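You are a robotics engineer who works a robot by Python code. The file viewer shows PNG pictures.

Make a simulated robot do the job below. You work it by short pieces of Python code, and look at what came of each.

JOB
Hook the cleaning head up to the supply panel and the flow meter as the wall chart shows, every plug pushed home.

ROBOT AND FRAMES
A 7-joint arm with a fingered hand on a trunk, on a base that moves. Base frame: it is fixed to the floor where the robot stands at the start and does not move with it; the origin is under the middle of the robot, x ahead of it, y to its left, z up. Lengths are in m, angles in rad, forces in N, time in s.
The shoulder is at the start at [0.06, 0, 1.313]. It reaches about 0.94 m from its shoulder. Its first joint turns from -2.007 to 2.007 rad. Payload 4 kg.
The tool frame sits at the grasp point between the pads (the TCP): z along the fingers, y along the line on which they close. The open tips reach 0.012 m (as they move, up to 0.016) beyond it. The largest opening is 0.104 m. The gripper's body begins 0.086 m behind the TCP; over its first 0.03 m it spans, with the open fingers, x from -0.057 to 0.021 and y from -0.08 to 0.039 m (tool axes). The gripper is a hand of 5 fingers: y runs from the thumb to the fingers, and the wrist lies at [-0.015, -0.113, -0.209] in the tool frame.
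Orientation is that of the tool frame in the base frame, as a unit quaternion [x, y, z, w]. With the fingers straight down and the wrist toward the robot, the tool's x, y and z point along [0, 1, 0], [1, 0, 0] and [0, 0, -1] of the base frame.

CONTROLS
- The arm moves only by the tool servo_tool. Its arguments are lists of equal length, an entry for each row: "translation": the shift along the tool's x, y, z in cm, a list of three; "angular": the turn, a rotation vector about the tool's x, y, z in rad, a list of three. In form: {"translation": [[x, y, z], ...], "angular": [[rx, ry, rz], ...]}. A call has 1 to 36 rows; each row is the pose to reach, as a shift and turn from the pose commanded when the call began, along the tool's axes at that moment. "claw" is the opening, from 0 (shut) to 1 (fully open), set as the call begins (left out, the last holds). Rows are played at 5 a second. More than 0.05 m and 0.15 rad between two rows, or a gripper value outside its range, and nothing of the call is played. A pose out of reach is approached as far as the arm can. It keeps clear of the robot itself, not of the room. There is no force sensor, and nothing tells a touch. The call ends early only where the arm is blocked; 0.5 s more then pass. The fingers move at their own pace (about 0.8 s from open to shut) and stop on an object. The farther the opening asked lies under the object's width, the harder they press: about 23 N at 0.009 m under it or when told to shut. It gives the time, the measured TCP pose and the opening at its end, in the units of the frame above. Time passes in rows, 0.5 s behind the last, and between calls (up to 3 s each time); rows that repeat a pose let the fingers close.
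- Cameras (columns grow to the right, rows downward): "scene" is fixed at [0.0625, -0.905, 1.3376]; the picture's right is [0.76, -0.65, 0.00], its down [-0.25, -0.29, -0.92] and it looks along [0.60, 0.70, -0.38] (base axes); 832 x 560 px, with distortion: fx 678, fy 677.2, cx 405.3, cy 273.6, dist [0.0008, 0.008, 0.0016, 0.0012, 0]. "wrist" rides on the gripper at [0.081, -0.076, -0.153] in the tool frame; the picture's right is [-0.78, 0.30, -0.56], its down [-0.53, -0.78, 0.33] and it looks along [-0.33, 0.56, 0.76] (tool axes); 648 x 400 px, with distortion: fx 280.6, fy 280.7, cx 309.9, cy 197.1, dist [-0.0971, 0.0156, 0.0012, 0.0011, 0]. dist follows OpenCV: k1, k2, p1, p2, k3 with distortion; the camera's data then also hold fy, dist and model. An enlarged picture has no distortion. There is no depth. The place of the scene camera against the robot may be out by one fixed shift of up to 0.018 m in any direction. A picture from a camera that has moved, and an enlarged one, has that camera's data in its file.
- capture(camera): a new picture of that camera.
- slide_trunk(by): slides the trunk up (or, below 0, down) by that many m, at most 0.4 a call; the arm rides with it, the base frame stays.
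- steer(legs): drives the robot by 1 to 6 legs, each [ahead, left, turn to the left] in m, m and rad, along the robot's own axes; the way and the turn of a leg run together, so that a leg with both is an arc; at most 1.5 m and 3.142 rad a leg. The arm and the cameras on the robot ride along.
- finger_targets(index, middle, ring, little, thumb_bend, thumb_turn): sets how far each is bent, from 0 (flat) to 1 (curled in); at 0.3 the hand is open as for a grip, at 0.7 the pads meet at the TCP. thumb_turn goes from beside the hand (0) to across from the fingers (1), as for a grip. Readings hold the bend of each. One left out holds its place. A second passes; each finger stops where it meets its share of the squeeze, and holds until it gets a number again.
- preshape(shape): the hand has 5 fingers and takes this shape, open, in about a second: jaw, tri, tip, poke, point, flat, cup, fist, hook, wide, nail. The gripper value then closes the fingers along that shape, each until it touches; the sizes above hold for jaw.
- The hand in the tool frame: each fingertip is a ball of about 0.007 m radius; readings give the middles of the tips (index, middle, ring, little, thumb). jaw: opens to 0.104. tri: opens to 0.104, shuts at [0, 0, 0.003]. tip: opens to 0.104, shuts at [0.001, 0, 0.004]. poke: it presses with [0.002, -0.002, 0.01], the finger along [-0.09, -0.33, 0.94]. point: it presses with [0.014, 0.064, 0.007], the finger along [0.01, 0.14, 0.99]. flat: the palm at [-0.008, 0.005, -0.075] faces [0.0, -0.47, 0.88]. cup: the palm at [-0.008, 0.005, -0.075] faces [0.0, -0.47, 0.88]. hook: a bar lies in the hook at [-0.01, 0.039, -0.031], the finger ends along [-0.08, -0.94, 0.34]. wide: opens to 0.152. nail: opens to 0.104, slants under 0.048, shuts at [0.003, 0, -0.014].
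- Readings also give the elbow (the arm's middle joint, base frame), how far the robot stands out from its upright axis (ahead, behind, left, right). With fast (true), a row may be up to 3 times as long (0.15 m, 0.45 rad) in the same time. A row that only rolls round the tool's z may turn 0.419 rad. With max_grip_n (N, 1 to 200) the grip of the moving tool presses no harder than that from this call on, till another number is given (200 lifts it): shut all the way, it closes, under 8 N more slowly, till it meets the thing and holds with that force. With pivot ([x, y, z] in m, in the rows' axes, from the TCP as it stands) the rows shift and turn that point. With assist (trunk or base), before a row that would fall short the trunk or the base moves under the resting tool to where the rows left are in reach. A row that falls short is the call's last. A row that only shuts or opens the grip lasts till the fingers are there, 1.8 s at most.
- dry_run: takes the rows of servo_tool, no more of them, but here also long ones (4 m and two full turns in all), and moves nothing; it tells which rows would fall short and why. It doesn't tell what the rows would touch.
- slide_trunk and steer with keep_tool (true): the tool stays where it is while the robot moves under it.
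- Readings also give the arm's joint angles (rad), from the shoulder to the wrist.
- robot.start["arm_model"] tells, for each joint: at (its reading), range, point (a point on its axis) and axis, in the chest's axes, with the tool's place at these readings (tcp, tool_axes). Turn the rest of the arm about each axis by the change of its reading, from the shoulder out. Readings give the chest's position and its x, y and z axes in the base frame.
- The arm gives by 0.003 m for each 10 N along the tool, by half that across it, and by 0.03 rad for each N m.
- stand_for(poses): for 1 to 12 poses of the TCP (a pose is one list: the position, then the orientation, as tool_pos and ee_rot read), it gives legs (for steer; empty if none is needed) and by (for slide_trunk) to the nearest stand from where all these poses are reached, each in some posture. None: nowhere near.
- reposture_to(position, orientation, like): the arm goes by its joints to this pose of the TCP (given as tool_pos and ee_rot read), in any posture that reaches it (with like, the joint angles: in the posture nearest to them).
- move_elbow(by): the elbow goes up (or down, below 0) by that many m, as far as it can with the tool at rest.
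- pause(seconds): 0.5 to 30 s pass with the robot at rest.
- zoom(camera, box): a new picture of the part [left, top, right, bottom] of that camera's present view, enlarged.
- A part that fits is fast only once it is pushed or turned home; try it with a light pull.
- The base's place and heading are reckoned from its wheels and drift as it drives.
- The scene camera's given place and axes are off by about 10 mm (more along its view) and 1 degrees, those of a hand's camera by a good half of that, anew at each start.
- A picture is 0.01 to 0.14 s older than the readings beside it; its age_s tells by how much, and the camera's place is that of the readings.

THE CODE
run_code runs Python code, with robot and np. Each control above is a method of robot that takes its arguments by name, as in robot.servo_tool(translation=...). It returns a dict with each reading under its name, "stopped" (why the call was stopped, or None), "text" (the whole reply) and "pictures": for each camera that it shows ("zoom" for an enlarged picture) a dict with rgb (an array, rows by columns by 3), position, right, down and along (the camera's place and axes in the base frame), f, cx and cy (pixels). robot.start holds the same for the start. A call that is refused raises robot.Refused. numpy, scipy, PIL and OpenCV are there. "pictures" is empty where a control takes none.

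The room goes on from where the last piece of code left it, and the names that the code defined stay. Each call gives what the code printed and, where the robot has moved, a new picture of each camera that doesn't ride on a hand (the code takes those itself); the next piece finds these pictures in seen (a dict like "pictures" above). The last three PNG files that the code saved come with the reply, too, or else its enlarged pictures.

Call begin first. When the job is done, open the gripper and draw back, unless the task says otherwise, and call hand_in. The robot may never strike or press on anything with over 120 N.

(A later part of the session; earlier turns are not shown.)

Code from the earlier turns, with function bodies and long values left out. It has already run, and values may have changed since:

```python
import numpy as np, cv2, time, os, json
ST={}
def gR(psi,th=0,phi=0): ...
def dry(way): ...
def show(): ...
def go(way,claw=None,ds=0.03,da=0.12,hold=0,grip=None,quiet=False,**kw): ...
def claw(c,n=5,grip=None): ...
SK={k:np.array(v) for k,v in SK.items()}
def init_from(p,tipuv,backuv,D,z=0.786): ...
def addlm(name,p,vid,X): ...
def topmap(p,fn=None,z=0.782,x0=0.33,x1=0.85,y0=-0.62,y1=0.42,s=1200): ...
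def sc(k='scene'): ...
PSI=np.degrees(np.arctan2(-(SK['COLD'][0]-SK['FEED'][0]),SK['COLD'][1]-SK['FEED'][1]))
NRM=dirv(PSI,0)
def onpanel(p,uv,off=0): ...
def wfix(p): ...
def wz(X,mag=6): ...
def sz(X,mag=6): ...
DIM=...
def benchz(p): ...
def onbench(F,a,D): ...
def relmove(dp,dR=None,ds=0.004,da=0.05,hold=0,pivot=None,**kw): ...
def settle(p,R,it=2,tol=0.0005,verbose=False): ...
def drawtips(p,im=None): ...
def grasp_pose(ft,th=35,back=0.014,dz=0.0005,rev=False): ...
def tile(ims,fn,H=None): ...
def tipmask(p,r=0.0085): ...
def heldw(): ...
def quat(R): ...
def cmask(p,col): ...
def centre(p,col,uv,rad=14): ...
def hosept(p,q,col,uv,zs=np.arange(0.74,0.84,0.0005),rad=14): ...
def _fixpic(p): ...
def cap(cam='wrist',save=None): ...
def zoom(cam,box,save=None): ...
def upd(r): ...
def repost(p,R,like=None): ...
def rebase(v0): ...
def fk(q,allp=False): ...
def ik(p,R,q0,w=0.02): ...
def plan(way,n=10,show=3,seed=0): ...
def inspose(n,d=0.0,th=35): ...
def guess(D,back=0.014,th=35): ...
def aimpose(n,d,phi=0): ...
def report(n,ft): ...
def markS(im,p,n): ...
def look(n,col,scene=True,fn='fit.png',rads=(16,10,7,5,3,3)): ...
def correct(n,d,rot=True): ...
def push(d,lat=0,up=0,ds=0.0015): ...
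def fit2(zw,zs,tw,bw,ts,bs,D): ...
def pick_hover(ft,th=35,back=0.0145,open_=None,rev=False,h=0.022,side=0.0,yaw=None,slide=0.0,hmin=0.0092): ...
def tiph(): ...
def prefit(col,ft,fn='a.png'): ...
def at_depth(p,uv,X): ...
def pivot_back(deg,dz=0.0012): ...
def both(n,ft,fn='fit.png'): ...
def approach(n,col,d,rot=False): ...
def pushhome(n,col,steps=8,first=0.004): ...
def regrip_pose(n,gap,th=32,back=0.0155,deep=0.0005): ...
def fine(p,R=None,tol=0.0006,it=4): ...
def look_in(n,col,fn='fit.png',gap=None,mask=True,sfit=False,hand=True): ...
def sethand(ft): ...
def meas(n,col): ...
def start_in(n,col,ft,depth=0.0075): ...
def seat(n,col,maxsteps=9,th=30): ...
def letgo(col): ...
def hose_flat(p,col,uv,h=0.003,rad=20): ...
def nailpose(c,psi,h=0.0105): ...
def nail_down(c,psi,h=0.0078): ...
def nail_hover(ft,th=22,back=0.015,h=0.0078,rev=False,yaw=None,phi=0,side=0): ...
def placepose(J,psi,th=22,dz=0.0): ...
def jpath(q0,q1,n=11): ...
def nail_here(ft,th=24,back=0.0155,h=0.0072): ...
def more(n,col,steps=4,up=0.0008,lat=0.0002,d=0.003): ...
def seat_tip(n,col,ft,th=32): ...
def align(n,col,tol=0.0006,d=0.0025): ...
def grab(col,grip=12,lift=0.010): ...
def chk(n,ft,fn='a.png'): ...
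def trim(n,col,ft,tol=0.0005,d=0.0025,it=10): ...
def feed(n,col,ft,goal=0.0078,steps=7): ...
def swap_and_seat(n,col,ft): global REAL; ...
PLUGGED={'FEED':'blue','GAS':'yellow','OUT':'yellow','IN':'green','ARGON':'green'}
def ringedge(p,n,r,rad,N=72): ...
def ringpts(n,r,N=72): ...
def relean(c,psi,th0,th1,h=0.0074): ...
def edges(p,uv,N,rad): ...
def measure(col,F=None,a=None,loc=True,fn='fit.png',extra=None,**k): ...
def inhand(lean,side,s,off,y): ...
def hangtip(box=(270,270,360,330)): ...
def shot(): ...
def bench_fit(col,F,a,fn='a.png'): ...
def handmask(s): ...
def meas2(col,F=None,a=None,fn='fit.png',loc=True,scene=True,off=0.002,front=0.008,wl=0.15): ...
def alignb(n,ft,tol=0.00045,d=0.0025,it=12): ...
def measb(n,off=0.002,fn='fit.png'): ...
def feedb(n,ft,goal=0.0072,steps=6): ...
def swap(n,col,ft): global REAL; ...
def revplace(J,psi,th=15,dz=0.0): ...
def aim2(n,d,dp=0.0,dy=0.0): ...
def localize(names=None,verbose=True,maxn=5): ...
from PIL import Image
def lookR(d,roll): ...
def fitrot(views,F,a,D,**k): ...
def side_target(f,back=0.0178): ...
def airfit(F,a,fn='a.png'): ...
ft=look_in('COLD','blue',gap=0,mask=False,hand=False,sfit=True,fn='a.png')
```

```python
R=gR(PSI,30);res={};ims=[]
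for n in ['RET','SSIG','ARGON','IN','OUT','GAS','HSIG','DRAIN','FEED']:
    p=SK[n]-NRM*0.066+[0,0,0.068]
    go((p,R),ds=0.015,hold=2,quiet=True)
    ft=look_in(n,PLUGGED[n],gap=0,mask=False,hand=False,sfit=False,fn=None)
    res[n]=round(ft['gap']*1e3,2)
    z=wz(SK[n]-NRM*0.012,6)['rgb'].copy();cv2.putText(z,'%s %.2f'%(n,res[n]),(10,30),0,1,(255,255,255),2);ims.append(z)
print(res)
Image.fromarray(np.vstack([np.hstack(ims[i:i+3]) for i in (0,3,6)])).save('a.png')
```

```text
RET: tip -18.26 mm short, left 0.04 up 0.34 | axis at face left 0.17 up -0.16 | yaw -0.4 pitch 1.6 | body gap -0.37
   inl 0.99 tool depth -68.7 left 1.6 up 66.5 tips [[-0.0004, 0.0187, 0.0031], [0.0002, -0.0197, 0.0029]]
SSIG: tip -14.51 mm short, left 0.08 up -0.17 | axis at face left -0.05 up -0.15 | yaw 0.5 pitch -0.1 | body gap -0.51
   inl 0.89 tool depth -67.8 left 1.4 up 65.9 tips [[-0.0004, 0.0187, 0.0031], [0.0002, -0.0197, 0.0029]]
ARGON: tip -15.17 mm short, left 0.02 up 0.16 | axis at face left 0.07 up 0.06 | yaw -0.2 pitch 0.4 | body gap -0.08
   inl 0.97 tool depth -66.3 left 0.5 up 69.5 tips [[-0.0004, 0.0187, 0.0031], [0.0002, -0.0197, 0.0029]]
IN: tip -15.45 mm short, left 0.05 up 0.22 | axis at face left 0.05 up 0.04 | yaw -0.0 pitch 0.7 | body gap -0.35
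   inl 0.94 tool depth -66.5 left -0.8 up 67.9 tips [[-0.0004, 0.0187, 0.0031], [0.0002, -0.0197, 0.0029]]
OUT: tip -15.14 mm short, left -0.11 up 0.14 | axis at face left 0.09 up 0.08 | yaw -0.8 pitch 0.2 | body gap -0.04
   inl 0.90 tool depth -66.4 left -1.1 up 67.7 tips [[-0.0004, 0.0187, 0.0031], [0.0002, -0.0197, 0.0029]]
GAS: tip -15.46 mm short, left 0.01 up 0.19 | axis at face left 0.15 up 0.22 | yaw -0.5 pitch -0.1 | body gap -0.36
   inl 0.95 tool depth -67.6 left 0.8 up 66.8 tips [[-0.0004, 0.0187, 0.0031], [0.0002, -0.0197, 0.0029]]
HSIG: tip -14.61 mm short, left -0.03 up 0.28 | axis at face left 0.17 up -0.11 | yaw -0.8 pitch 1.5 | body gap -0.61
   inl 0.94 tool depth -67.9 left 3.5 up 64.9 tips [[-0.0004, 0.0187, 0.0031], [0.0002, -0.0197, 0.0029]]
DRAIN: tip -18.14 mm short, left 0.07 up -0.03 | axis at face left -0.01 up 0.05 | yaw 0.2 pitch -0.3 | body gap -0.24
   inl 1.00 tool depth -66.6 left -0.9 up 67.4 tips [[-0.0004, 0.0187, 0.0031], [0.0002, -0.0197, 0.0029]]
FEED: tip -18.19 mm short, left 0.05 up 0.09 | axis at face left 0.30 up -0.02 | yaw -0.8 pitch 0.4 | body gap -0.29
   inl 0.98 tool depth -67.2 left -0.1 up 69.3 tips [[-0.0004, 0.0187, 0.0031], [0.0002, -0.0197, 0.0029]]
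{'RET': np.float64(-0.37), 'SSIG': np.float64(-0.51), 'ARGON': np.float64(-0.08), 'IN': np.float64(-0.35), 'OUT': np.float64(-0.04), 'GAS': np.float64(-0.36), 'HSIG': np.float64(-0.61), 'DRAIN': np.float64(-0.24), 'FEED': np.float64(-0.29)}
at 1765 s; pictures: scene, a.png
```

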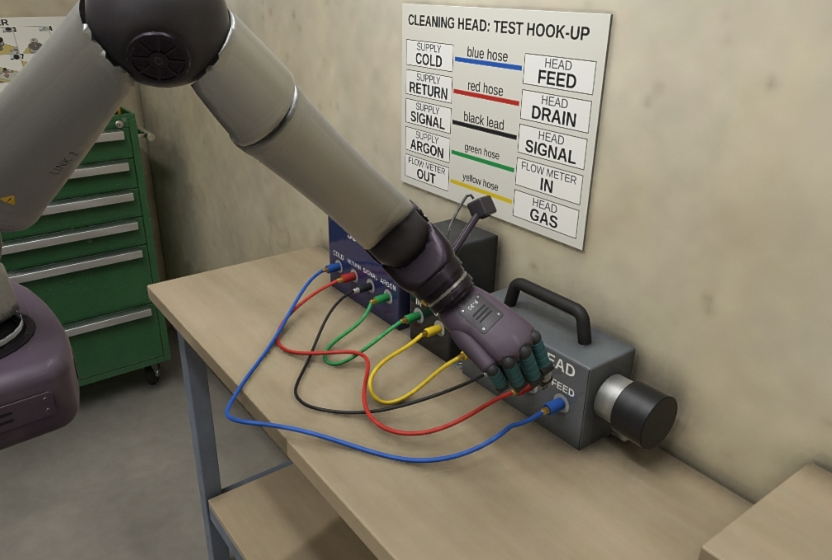

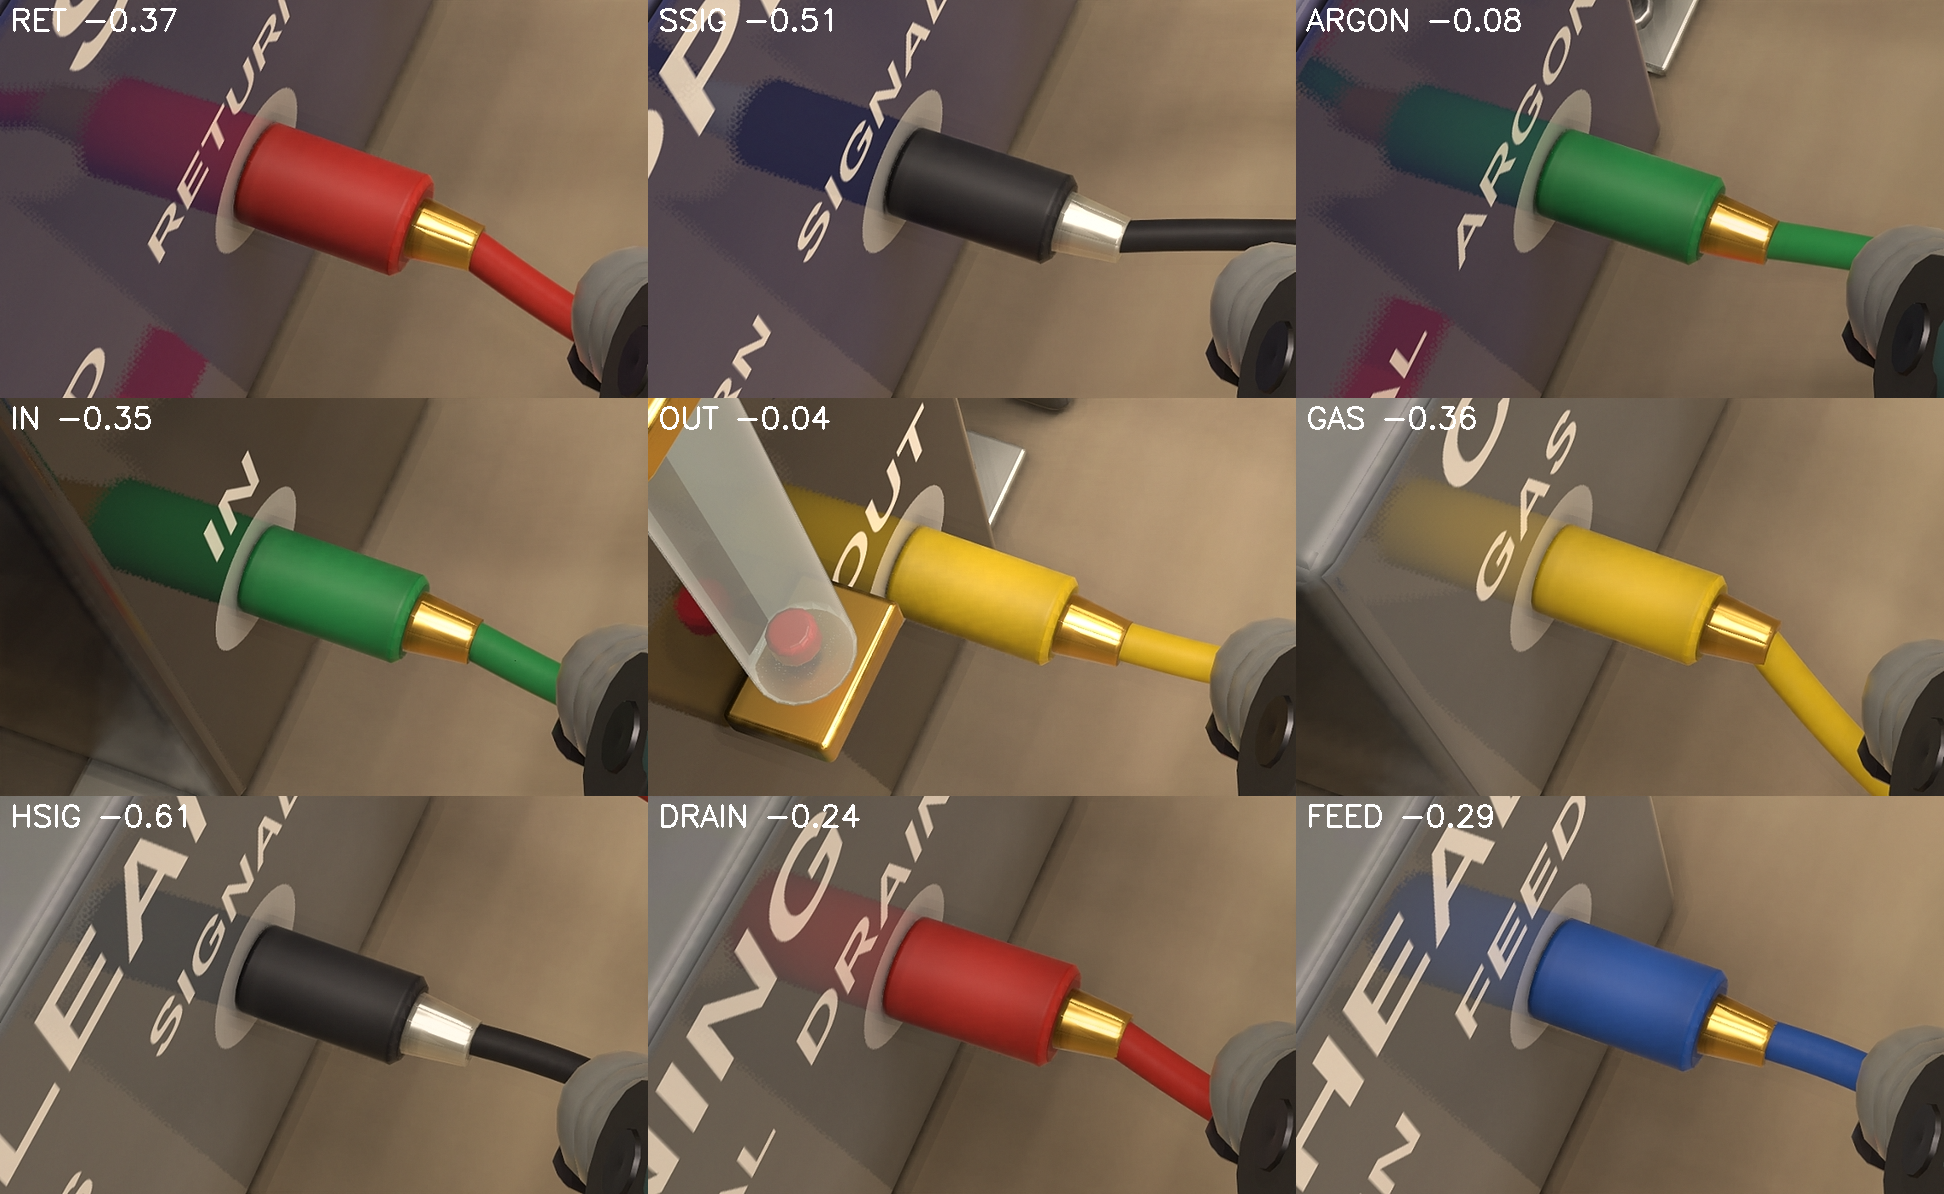

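```python
def repush(n):
    col=PLUGGED[n]
    go((SK[n]-NRM*0.062+[0,0,0.062],gR(PSI,30)),ds=0.02,hold=2,quiet=True)
    claw((2*DIM[col][0]+0.009)/0.104,n=4)
    ft=look_in(n,col,gap=0,mask=False,hand=False,sfit=False,fn=None)
    return seat_tip(n,col,ft)
ft=repush('OUT');print(ST.get('unload'))
```

```text
gap 0.0232 tips [[0.0011, 0.0181, 0.004], [-0.0098, -0.004, -0.0466], [-0.0004, -0.0185, 0.0026]] p [ 0.6542 -0.2078  0.8927]
OUT: tip -15.19 mm short, left -0.10 up 0.17 | axis at face left 0.08 up 0.05 | yaw -0.7 pitch 0.4 | body gap -0.09
   inl 0.87 tool depth -61.2 left 2.1 up 60.1 tips [[0.0011, 0.0181, 0.004], [-0.0004, -0.0185, 0.0026]]
gap 0.0232 tips [[0.0011, 0.0181, 0.004], [-0.0098, -0.004, -0.0466], [-0.0004, -0.0185, 0.0026]] p [ 0.682 -0.209  0.841]
in hand: F [25.5  0.7 23.8] lean 31.0 side 0.5 s=-31.8 below pads 2.9 y 0.5 gap 0.0232
OUT: tip -15.23 mm short, left -0.09 up 0.30 | axis at face left 0.09 up 0.09 | yaw -0.7 pitch 0.8 | body gap -0.14
   inl 0.79 tool depth -34.0 left 1.0 up 6.9 tips [[0.0011, 0.0181, 0.004], [-0.0004, -0.0185, 0.0026]]
fine err [ 0.3 -0.3 -0. ]
gap 0.0037 tips [[0.0005, 0.0091, 0.0038], [-0.0086, -0.0032, -0.0586], [-0.0003, -0.0096, 0.0033]] p [ 0.6825 -0.2106  0.8377]
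in hand: F [26.6  0.2 21.7] lean 31.2 side 1.0 s=-31.7 below pads 0.5 y -0.4 gap 0.0037
OUT: tip -15.33 mm short, left -0.08 up 0.25 | axis at face left 0.13 up 0.03 | yaw -0.8 pitch 0.8 | body gap -0.24
   inl 0.71 tool depth -33.8 left 0.2 up 4.4 tips [[0.0005, 0.0091, 0.0038], [-0.0003, -0.0096, 0.0033]]
in hand: F [26.2  0.5 21.2] lean 30.8 side 1.1 s=-31.1 below pads 0.4 y -0.1 gap 0.0026
OUT: tip -15.23 mm short, left -0.07 up 0.31 | axis at face left 0.19 up 0.04 | yaw -1.0 pitch 1.0 | body gap -0.13
   inl 0.66 tool depth -33.3 left 0.6 up 4.2 tips [[0.0005, 0.0091, 0.0038], [0.0004, -0.0077, 0.0031]]
cmd [3. 0. 0.] moved [ 0.5  0.4 -0.1]
[-0.0018  0.0001  0.    ]
at 1778 s; pictures: scene, a.png
```

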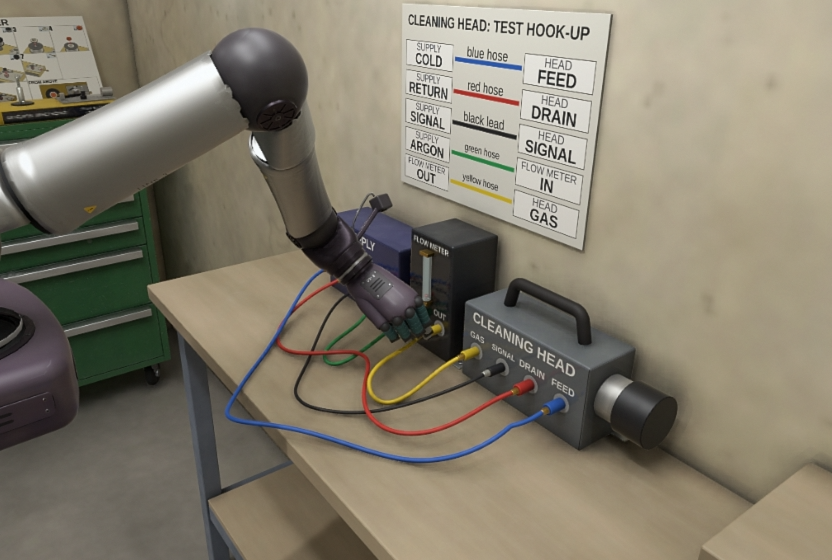

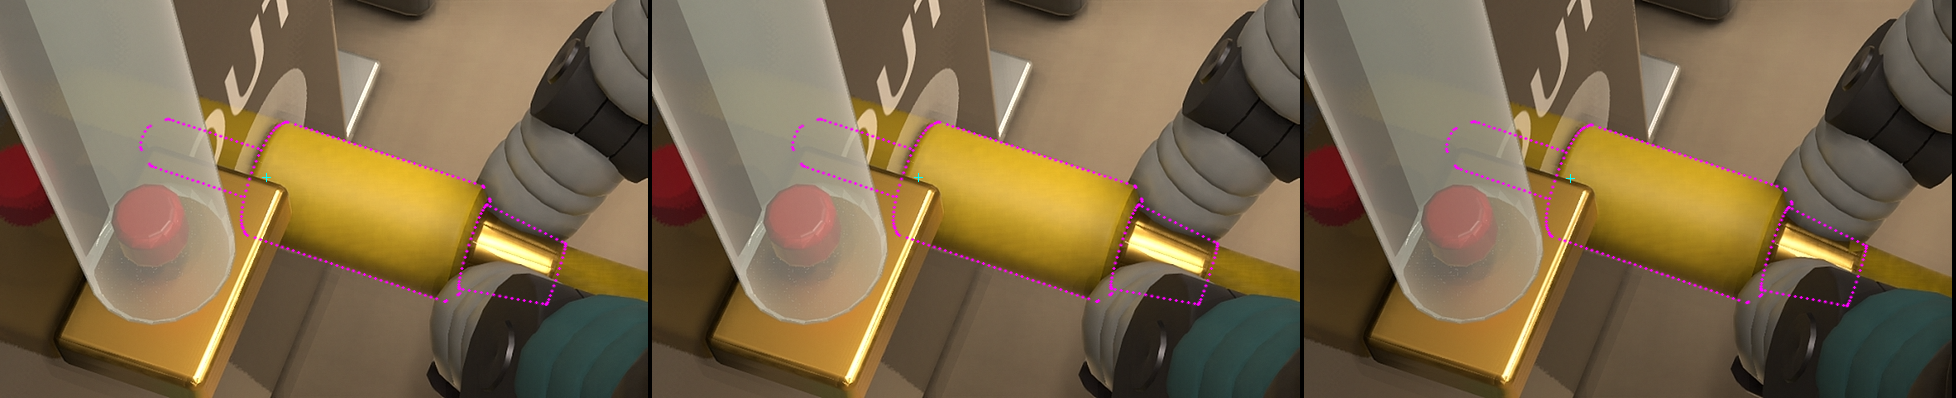

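```python
ft=more('OUT','yellow',steps=1,up=0.0003,lat=0.0,d=0.002)
ft=more('OUT','yellow',steps=1,up=0.0,lat=0.0,d=0.002)
letgo('yellow')
relmove(-NRM*0.02+[0,0,0.015],ds=0.01,hold=2)
ft=look_in('OUT','yellow',gap=0,mask=False,hand=False,sfit=True,fn='b.png')
ft=repush('ARGON');print(ST.get('unload'))
```

```text
in hand: F [25.6  0.2 21.1] lean 30.9 side 0.3 s=-30.6 below pads 0.6 y 0.1 gap 0.0022
OUT: tip -15.27 mm short, left -0.01 up 0.31 | axis at face left 0.06 up 0.09 | yaw -0.3 pitch 0.8 | body gap -0.17
   inl 0.69 tool depth -32.8 left 0.2 up 4.6 tips [[0.0005, 0.0091, 0.0038], [-0.002, -0.0077, 0.0023]]
lag 3.2
in hand: F [25.5 -0.  20.8] lean 30.6 side -0.2 s=-30.3 below pads 0.6 y 0.1 gap 0.0023
OUT: tip -15.33 mm short, left 0.08 up 0.38 | axis at face left 0.03 up 0.07 | yaw 0.2 pitch 1.2 | body gap -0.23
   inl 0.68 tool depth -32.4 left 0.0 up 4.4 tips [[0.0005, 0.0091, 0.0038], [-0.002, -0.0077, 0.0023]]
lag 4.8
gap 0.0248 tips [[0.0002, 0.0187, 0.0035], [-0.0087, -0.0041, -0.0484], [-0.0004, -0.0202, 0.003]] p [ 0.684  -0.211   0.8369]
OUT: tip -15.51 mm short, left -0.07 up 0.21 | axis at face left -0.08 up -0.23 | yaw 0.1 pitch 1.6 | body gap -0.42
   inl 0.91 tool depth -59.8 left 1.2 up 58.0 tips [[-0.0003, 0.0186, 0.0038], [-0.0004, -0.0202, 0.003]]
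gap 0.0248 tips [[-0.0003, 0.0186, 0.0038], [-0.0087, -0.0041, -0.0484], [-0.0004, -0.0202, 0.003]] p [ 0.6643 -0.0685  0.8954]
ARGON: tip -15.20 mm short, left 0.04 up 0.17 | axis at face left 0.06 up 0.03 | yaw -0.1 pitch 0.5 | body gap -0.10
   inl 0.96 tool depth -59.9 left -1.9 up 62.8 tips [[-0.0003, 0.0186, 0.0038], [-0.0004, -0.0202, 0.003]]
gap 0.0248 tips [[-0.0003, 0.0186, 0.0038], [-0.0087, -0.0041, -0.0484], [-0.0004, -0.0202, 0.003]] p [ 0.689  -0.0683  0.8418]
in hand: F [25.2  0.9 26.3] lean 31.0 side -0.0 s=-32.9 below pads 5.2 y 0.9 gap 0.0248
ARGON: tip -15.27 mm short, left 0.08 up 0.21 | axis at face left 0.07 up -0.07 | yaw 0.0 pitch 1.0 | body gap -0.17
   inl 0.96 tool depth -35.2 left 1.0 up 8.8 tips [[-0.0003, 0.0186, 0.0038], [-0.0004, -0.0202, 0.003]]
fine err [-0.  -0.2  0.4]
gap 0.0041 tips [[0.0017, 0.0098, 0.004], [-0.0087, -0.003, -0.0591], [0.0005, -0.0078, 0.0026]] p [ 0.6917 -0.0679  0.8388]
in hand: F [26.6  0.1 20.8] lean 30.6 side -0.8 s=-31.2 below pads 0.0 y 0.5 gap 0.0041
ARGON: tip -15.37 mm short, left 0.18 up 0.24 | axis at face left -0.01 up -0.07 | yaw 0.7 pitch 1.2 | body gap -0.27
   inl 0.83 tool depth -33.3 left 0.1 up 3.7 tips [[0.0017, 0.0098, 0.004], [0.0005, -0.0078, 0.0026]]
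in hand: F [25.6  0.  20.9] lean 30.3 side -1.0 s=-30.4 below pads 0.8 y 0.6 gap 0.0029
ARGON: tip -15.40 mm short, left 0.22 up 0.33 | axis at face left -0.01 up -0.04 | yaw 0.9 pitch 1.4 | body gap -0.31
   inl 0.86 tool depth -32.5 left 0.1 up 4.3 tips [[0.0008, 0.0091, 0.0035], [-0.001, -0.008, 0.0034]]
cmd [3. 0. 0.] moved [ 0.8 -0.   0.7]
[-0.0015  0.0001  0.    ]
at 1799 s; pictures: scene, b.png, a.png
```

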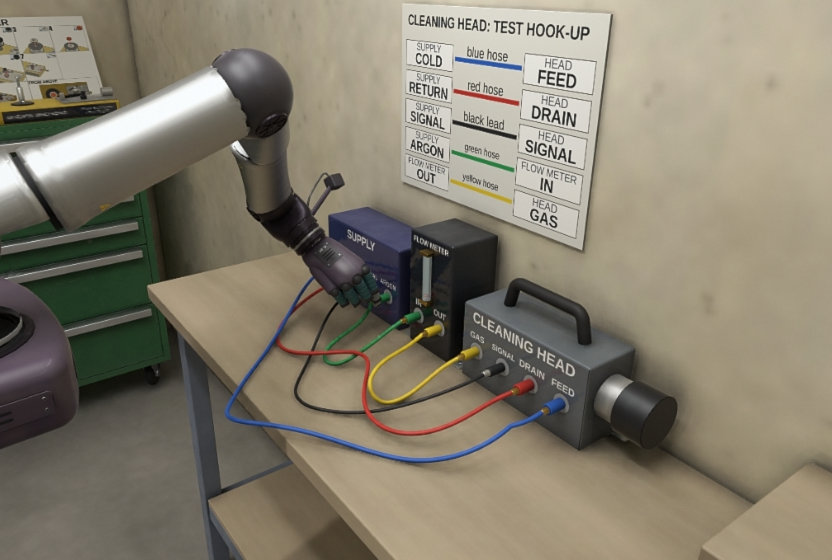

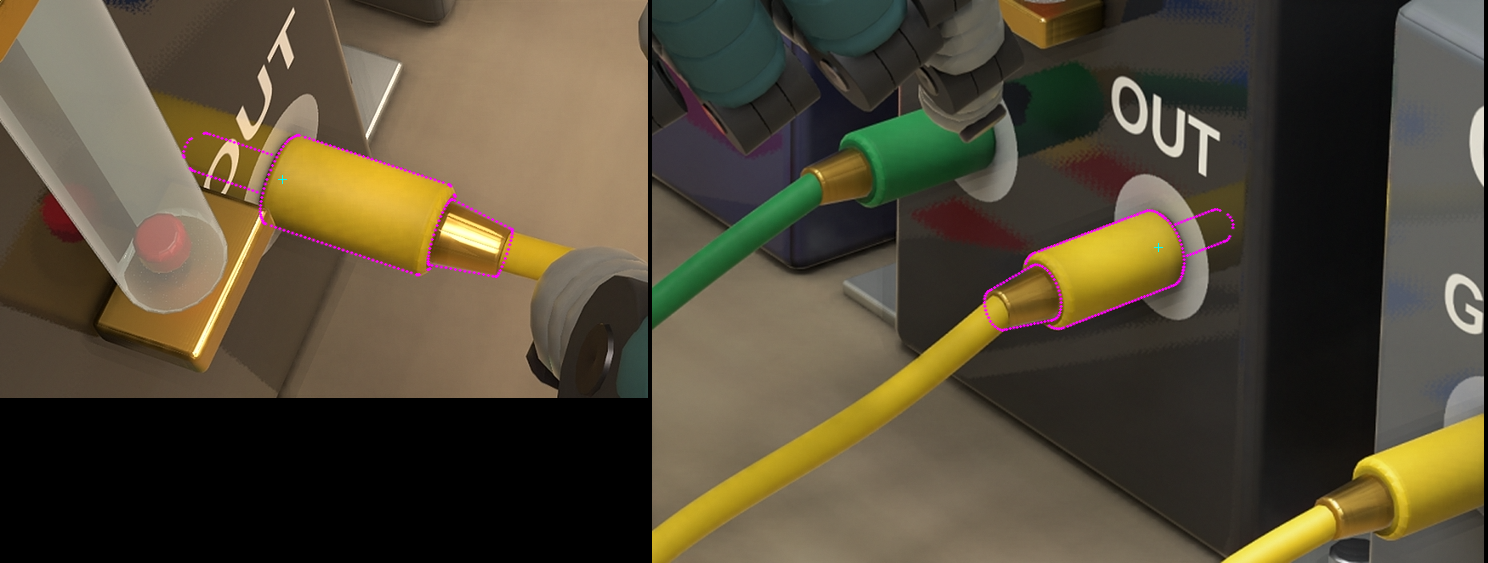

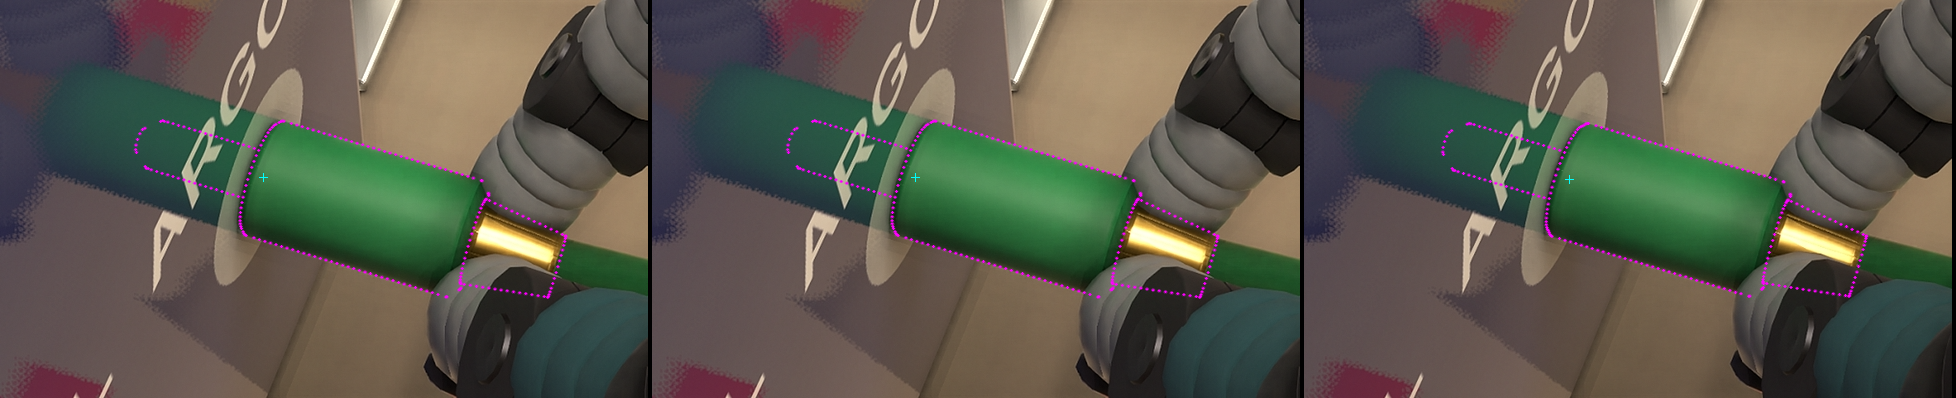

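```python
ft=more('ARGON','green',steps=1,up=0.0003,lat=0.0,d=0.003)
letgo('green')
relmove(-NRM*0.02+[0,0,0.015],ds=0.01,hold=2)
ft=look_in('ARGON','green',gap=0,mask=False,hand=False,sfit=True,fn=None)
way=[([0.58,-0.05,0.98],gR(10,25)),([0.50,0.10,1.05],gR(40,20))]
print(dry(way)['text'][:80])
go(way,ds=0.02,hold=1)
upd(robot.preshape(shape='jaw'));claw(1.0,n=5,grip=200)
upd(robot.pause(seconds=5));show()
zoom('scene',[310,190,590,440],save='a.png') if False else None
Image.fromarray(zoom('scene',[310,230,600,440])['rgb']).save('a.png')
Image.fromarray(zoom('scene',[350,0,680,260])['rgb']).save('b.png')
Image.fromarray(cap('wrist')['rgb']).resize((1296,800)).save('c.png')
```

```text
in hand: F [25.2  0.1 20.9] lean 30.1 side -1.3 s=-30.1 below pads 1.0 y 0.8 gap 0.0029
ARGON: tip -15.43 mm short, left 0.22 up 0.36 | axis at face left -0.05 up -0.06 | yaw 1.0 pitch 1.5 | body gap -0.34
   inl 0.87 tool depth -32.1 left 0.2 up 4.5 tips [[0.0008, 0.0091, 0.0035], [-0.0005, -0.0073, 0.0026]]
lag 4.1
gap 0.0221 tips [[0.0005, 0.0184, 0.0042], [-0.0082, -0.0047, -0.0471], [-0.0003, -0.0199, 0.0032]] p [ 0.6933 -0.0691  0.8352]
ARGON: tip -15.51 mm short, left 0.02 up 0.14 | axis at face left -0.09 up -0.26 | yaw 0.4 pitch 1.5 | body gap -0.42
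   inl 0.96 tool depth -58.0 left 0.8 up 57.6 tips [[0.0005, 0.0184, 0.0042], [-0.0003, -0.0199, 0.0032]]
every row is in reach
fingertips at the last pose, as now bent (base frame): [[0
at [0.4976 0.1031 1.0499] err mm [ 2.4 -3.1  0.1] rot deg [ 0.18 -0.09  0.15] gap 0.0221
gap 0.0992 tips [[0.0068, 0.0581, 0.0033], [-0.0115, 0.0593, 0.0037], [0.0003, -0.0596, 0.0019]] p [0.4972 0.103  1.0502]
p [0.4972 0.103  1.0503] gap 0.0992 q [0.192, 0.682, 1.368, 1.909, 1.733, -1.487, -0.531] elbow [0.318, -0.1877, 1.3719]
at 1817 s; pictures: scene, a.png, b.png, c.png
```

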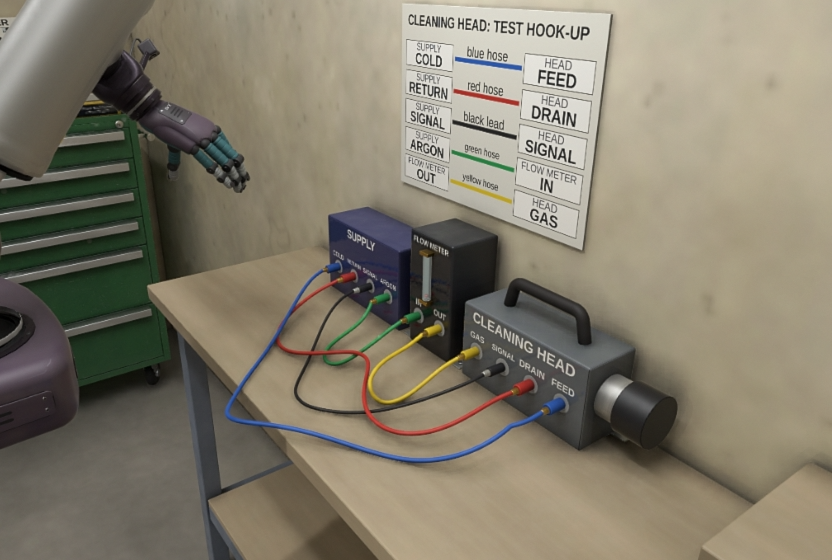

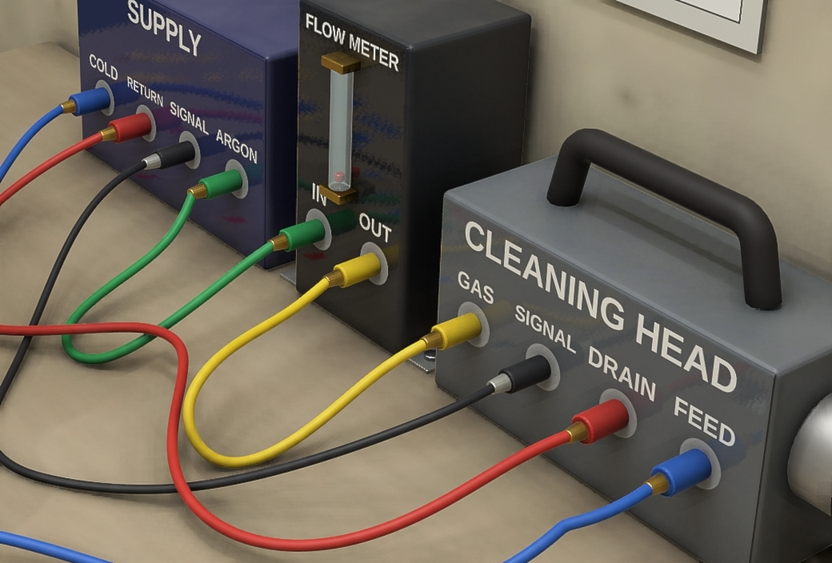

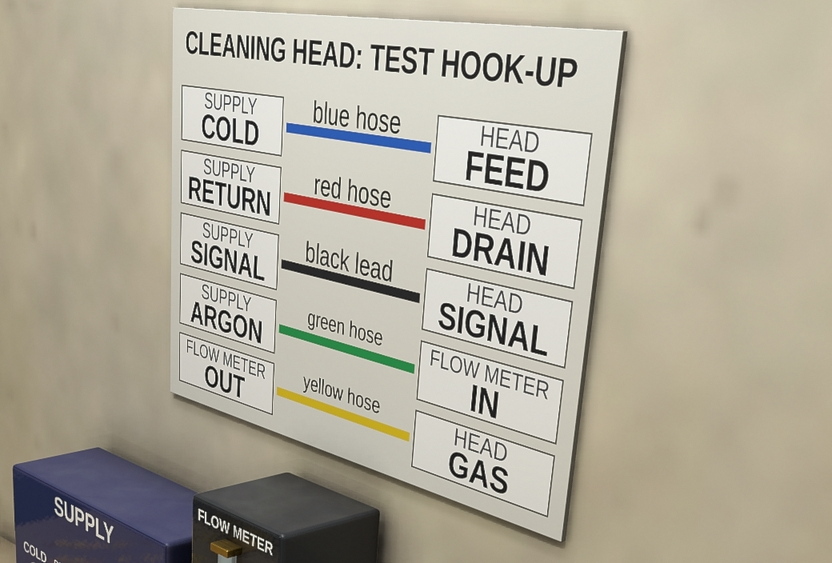

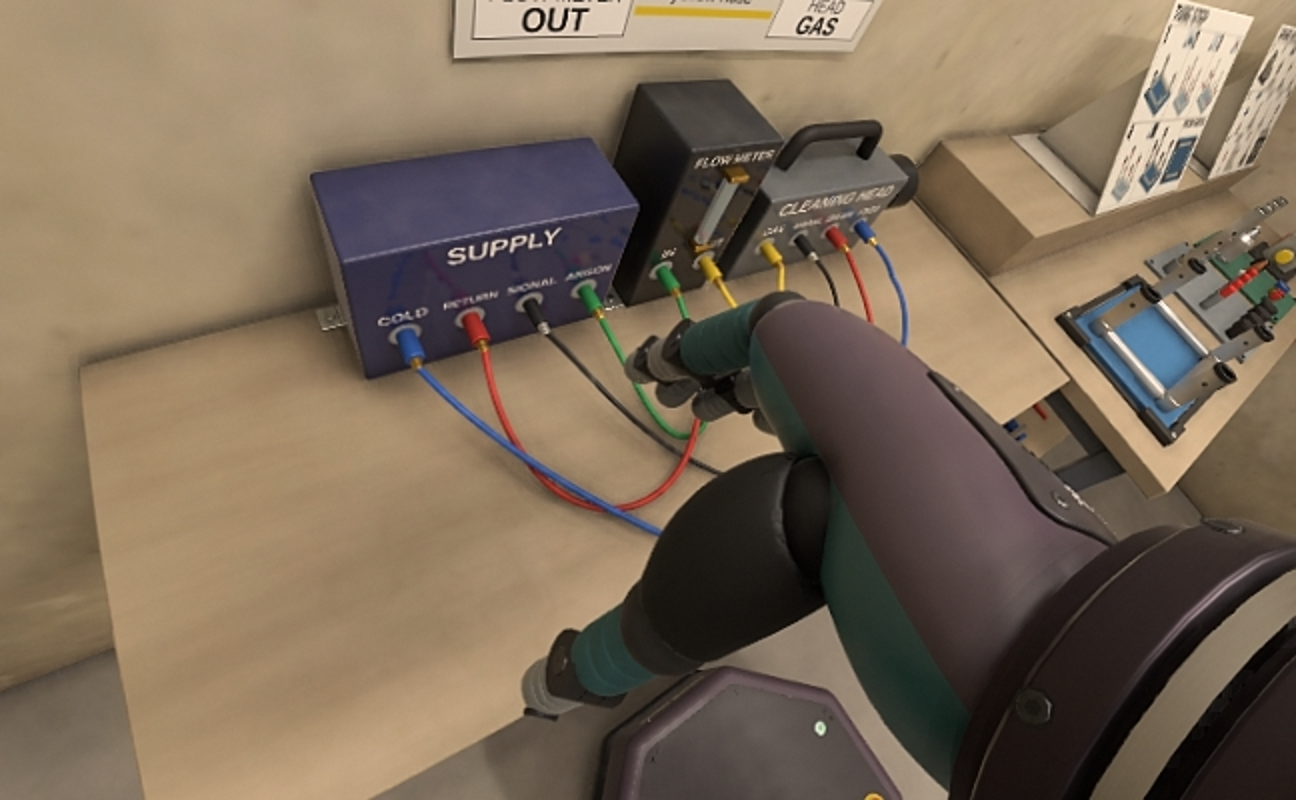

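Request:
hand_in()

```text
Handed in.
```

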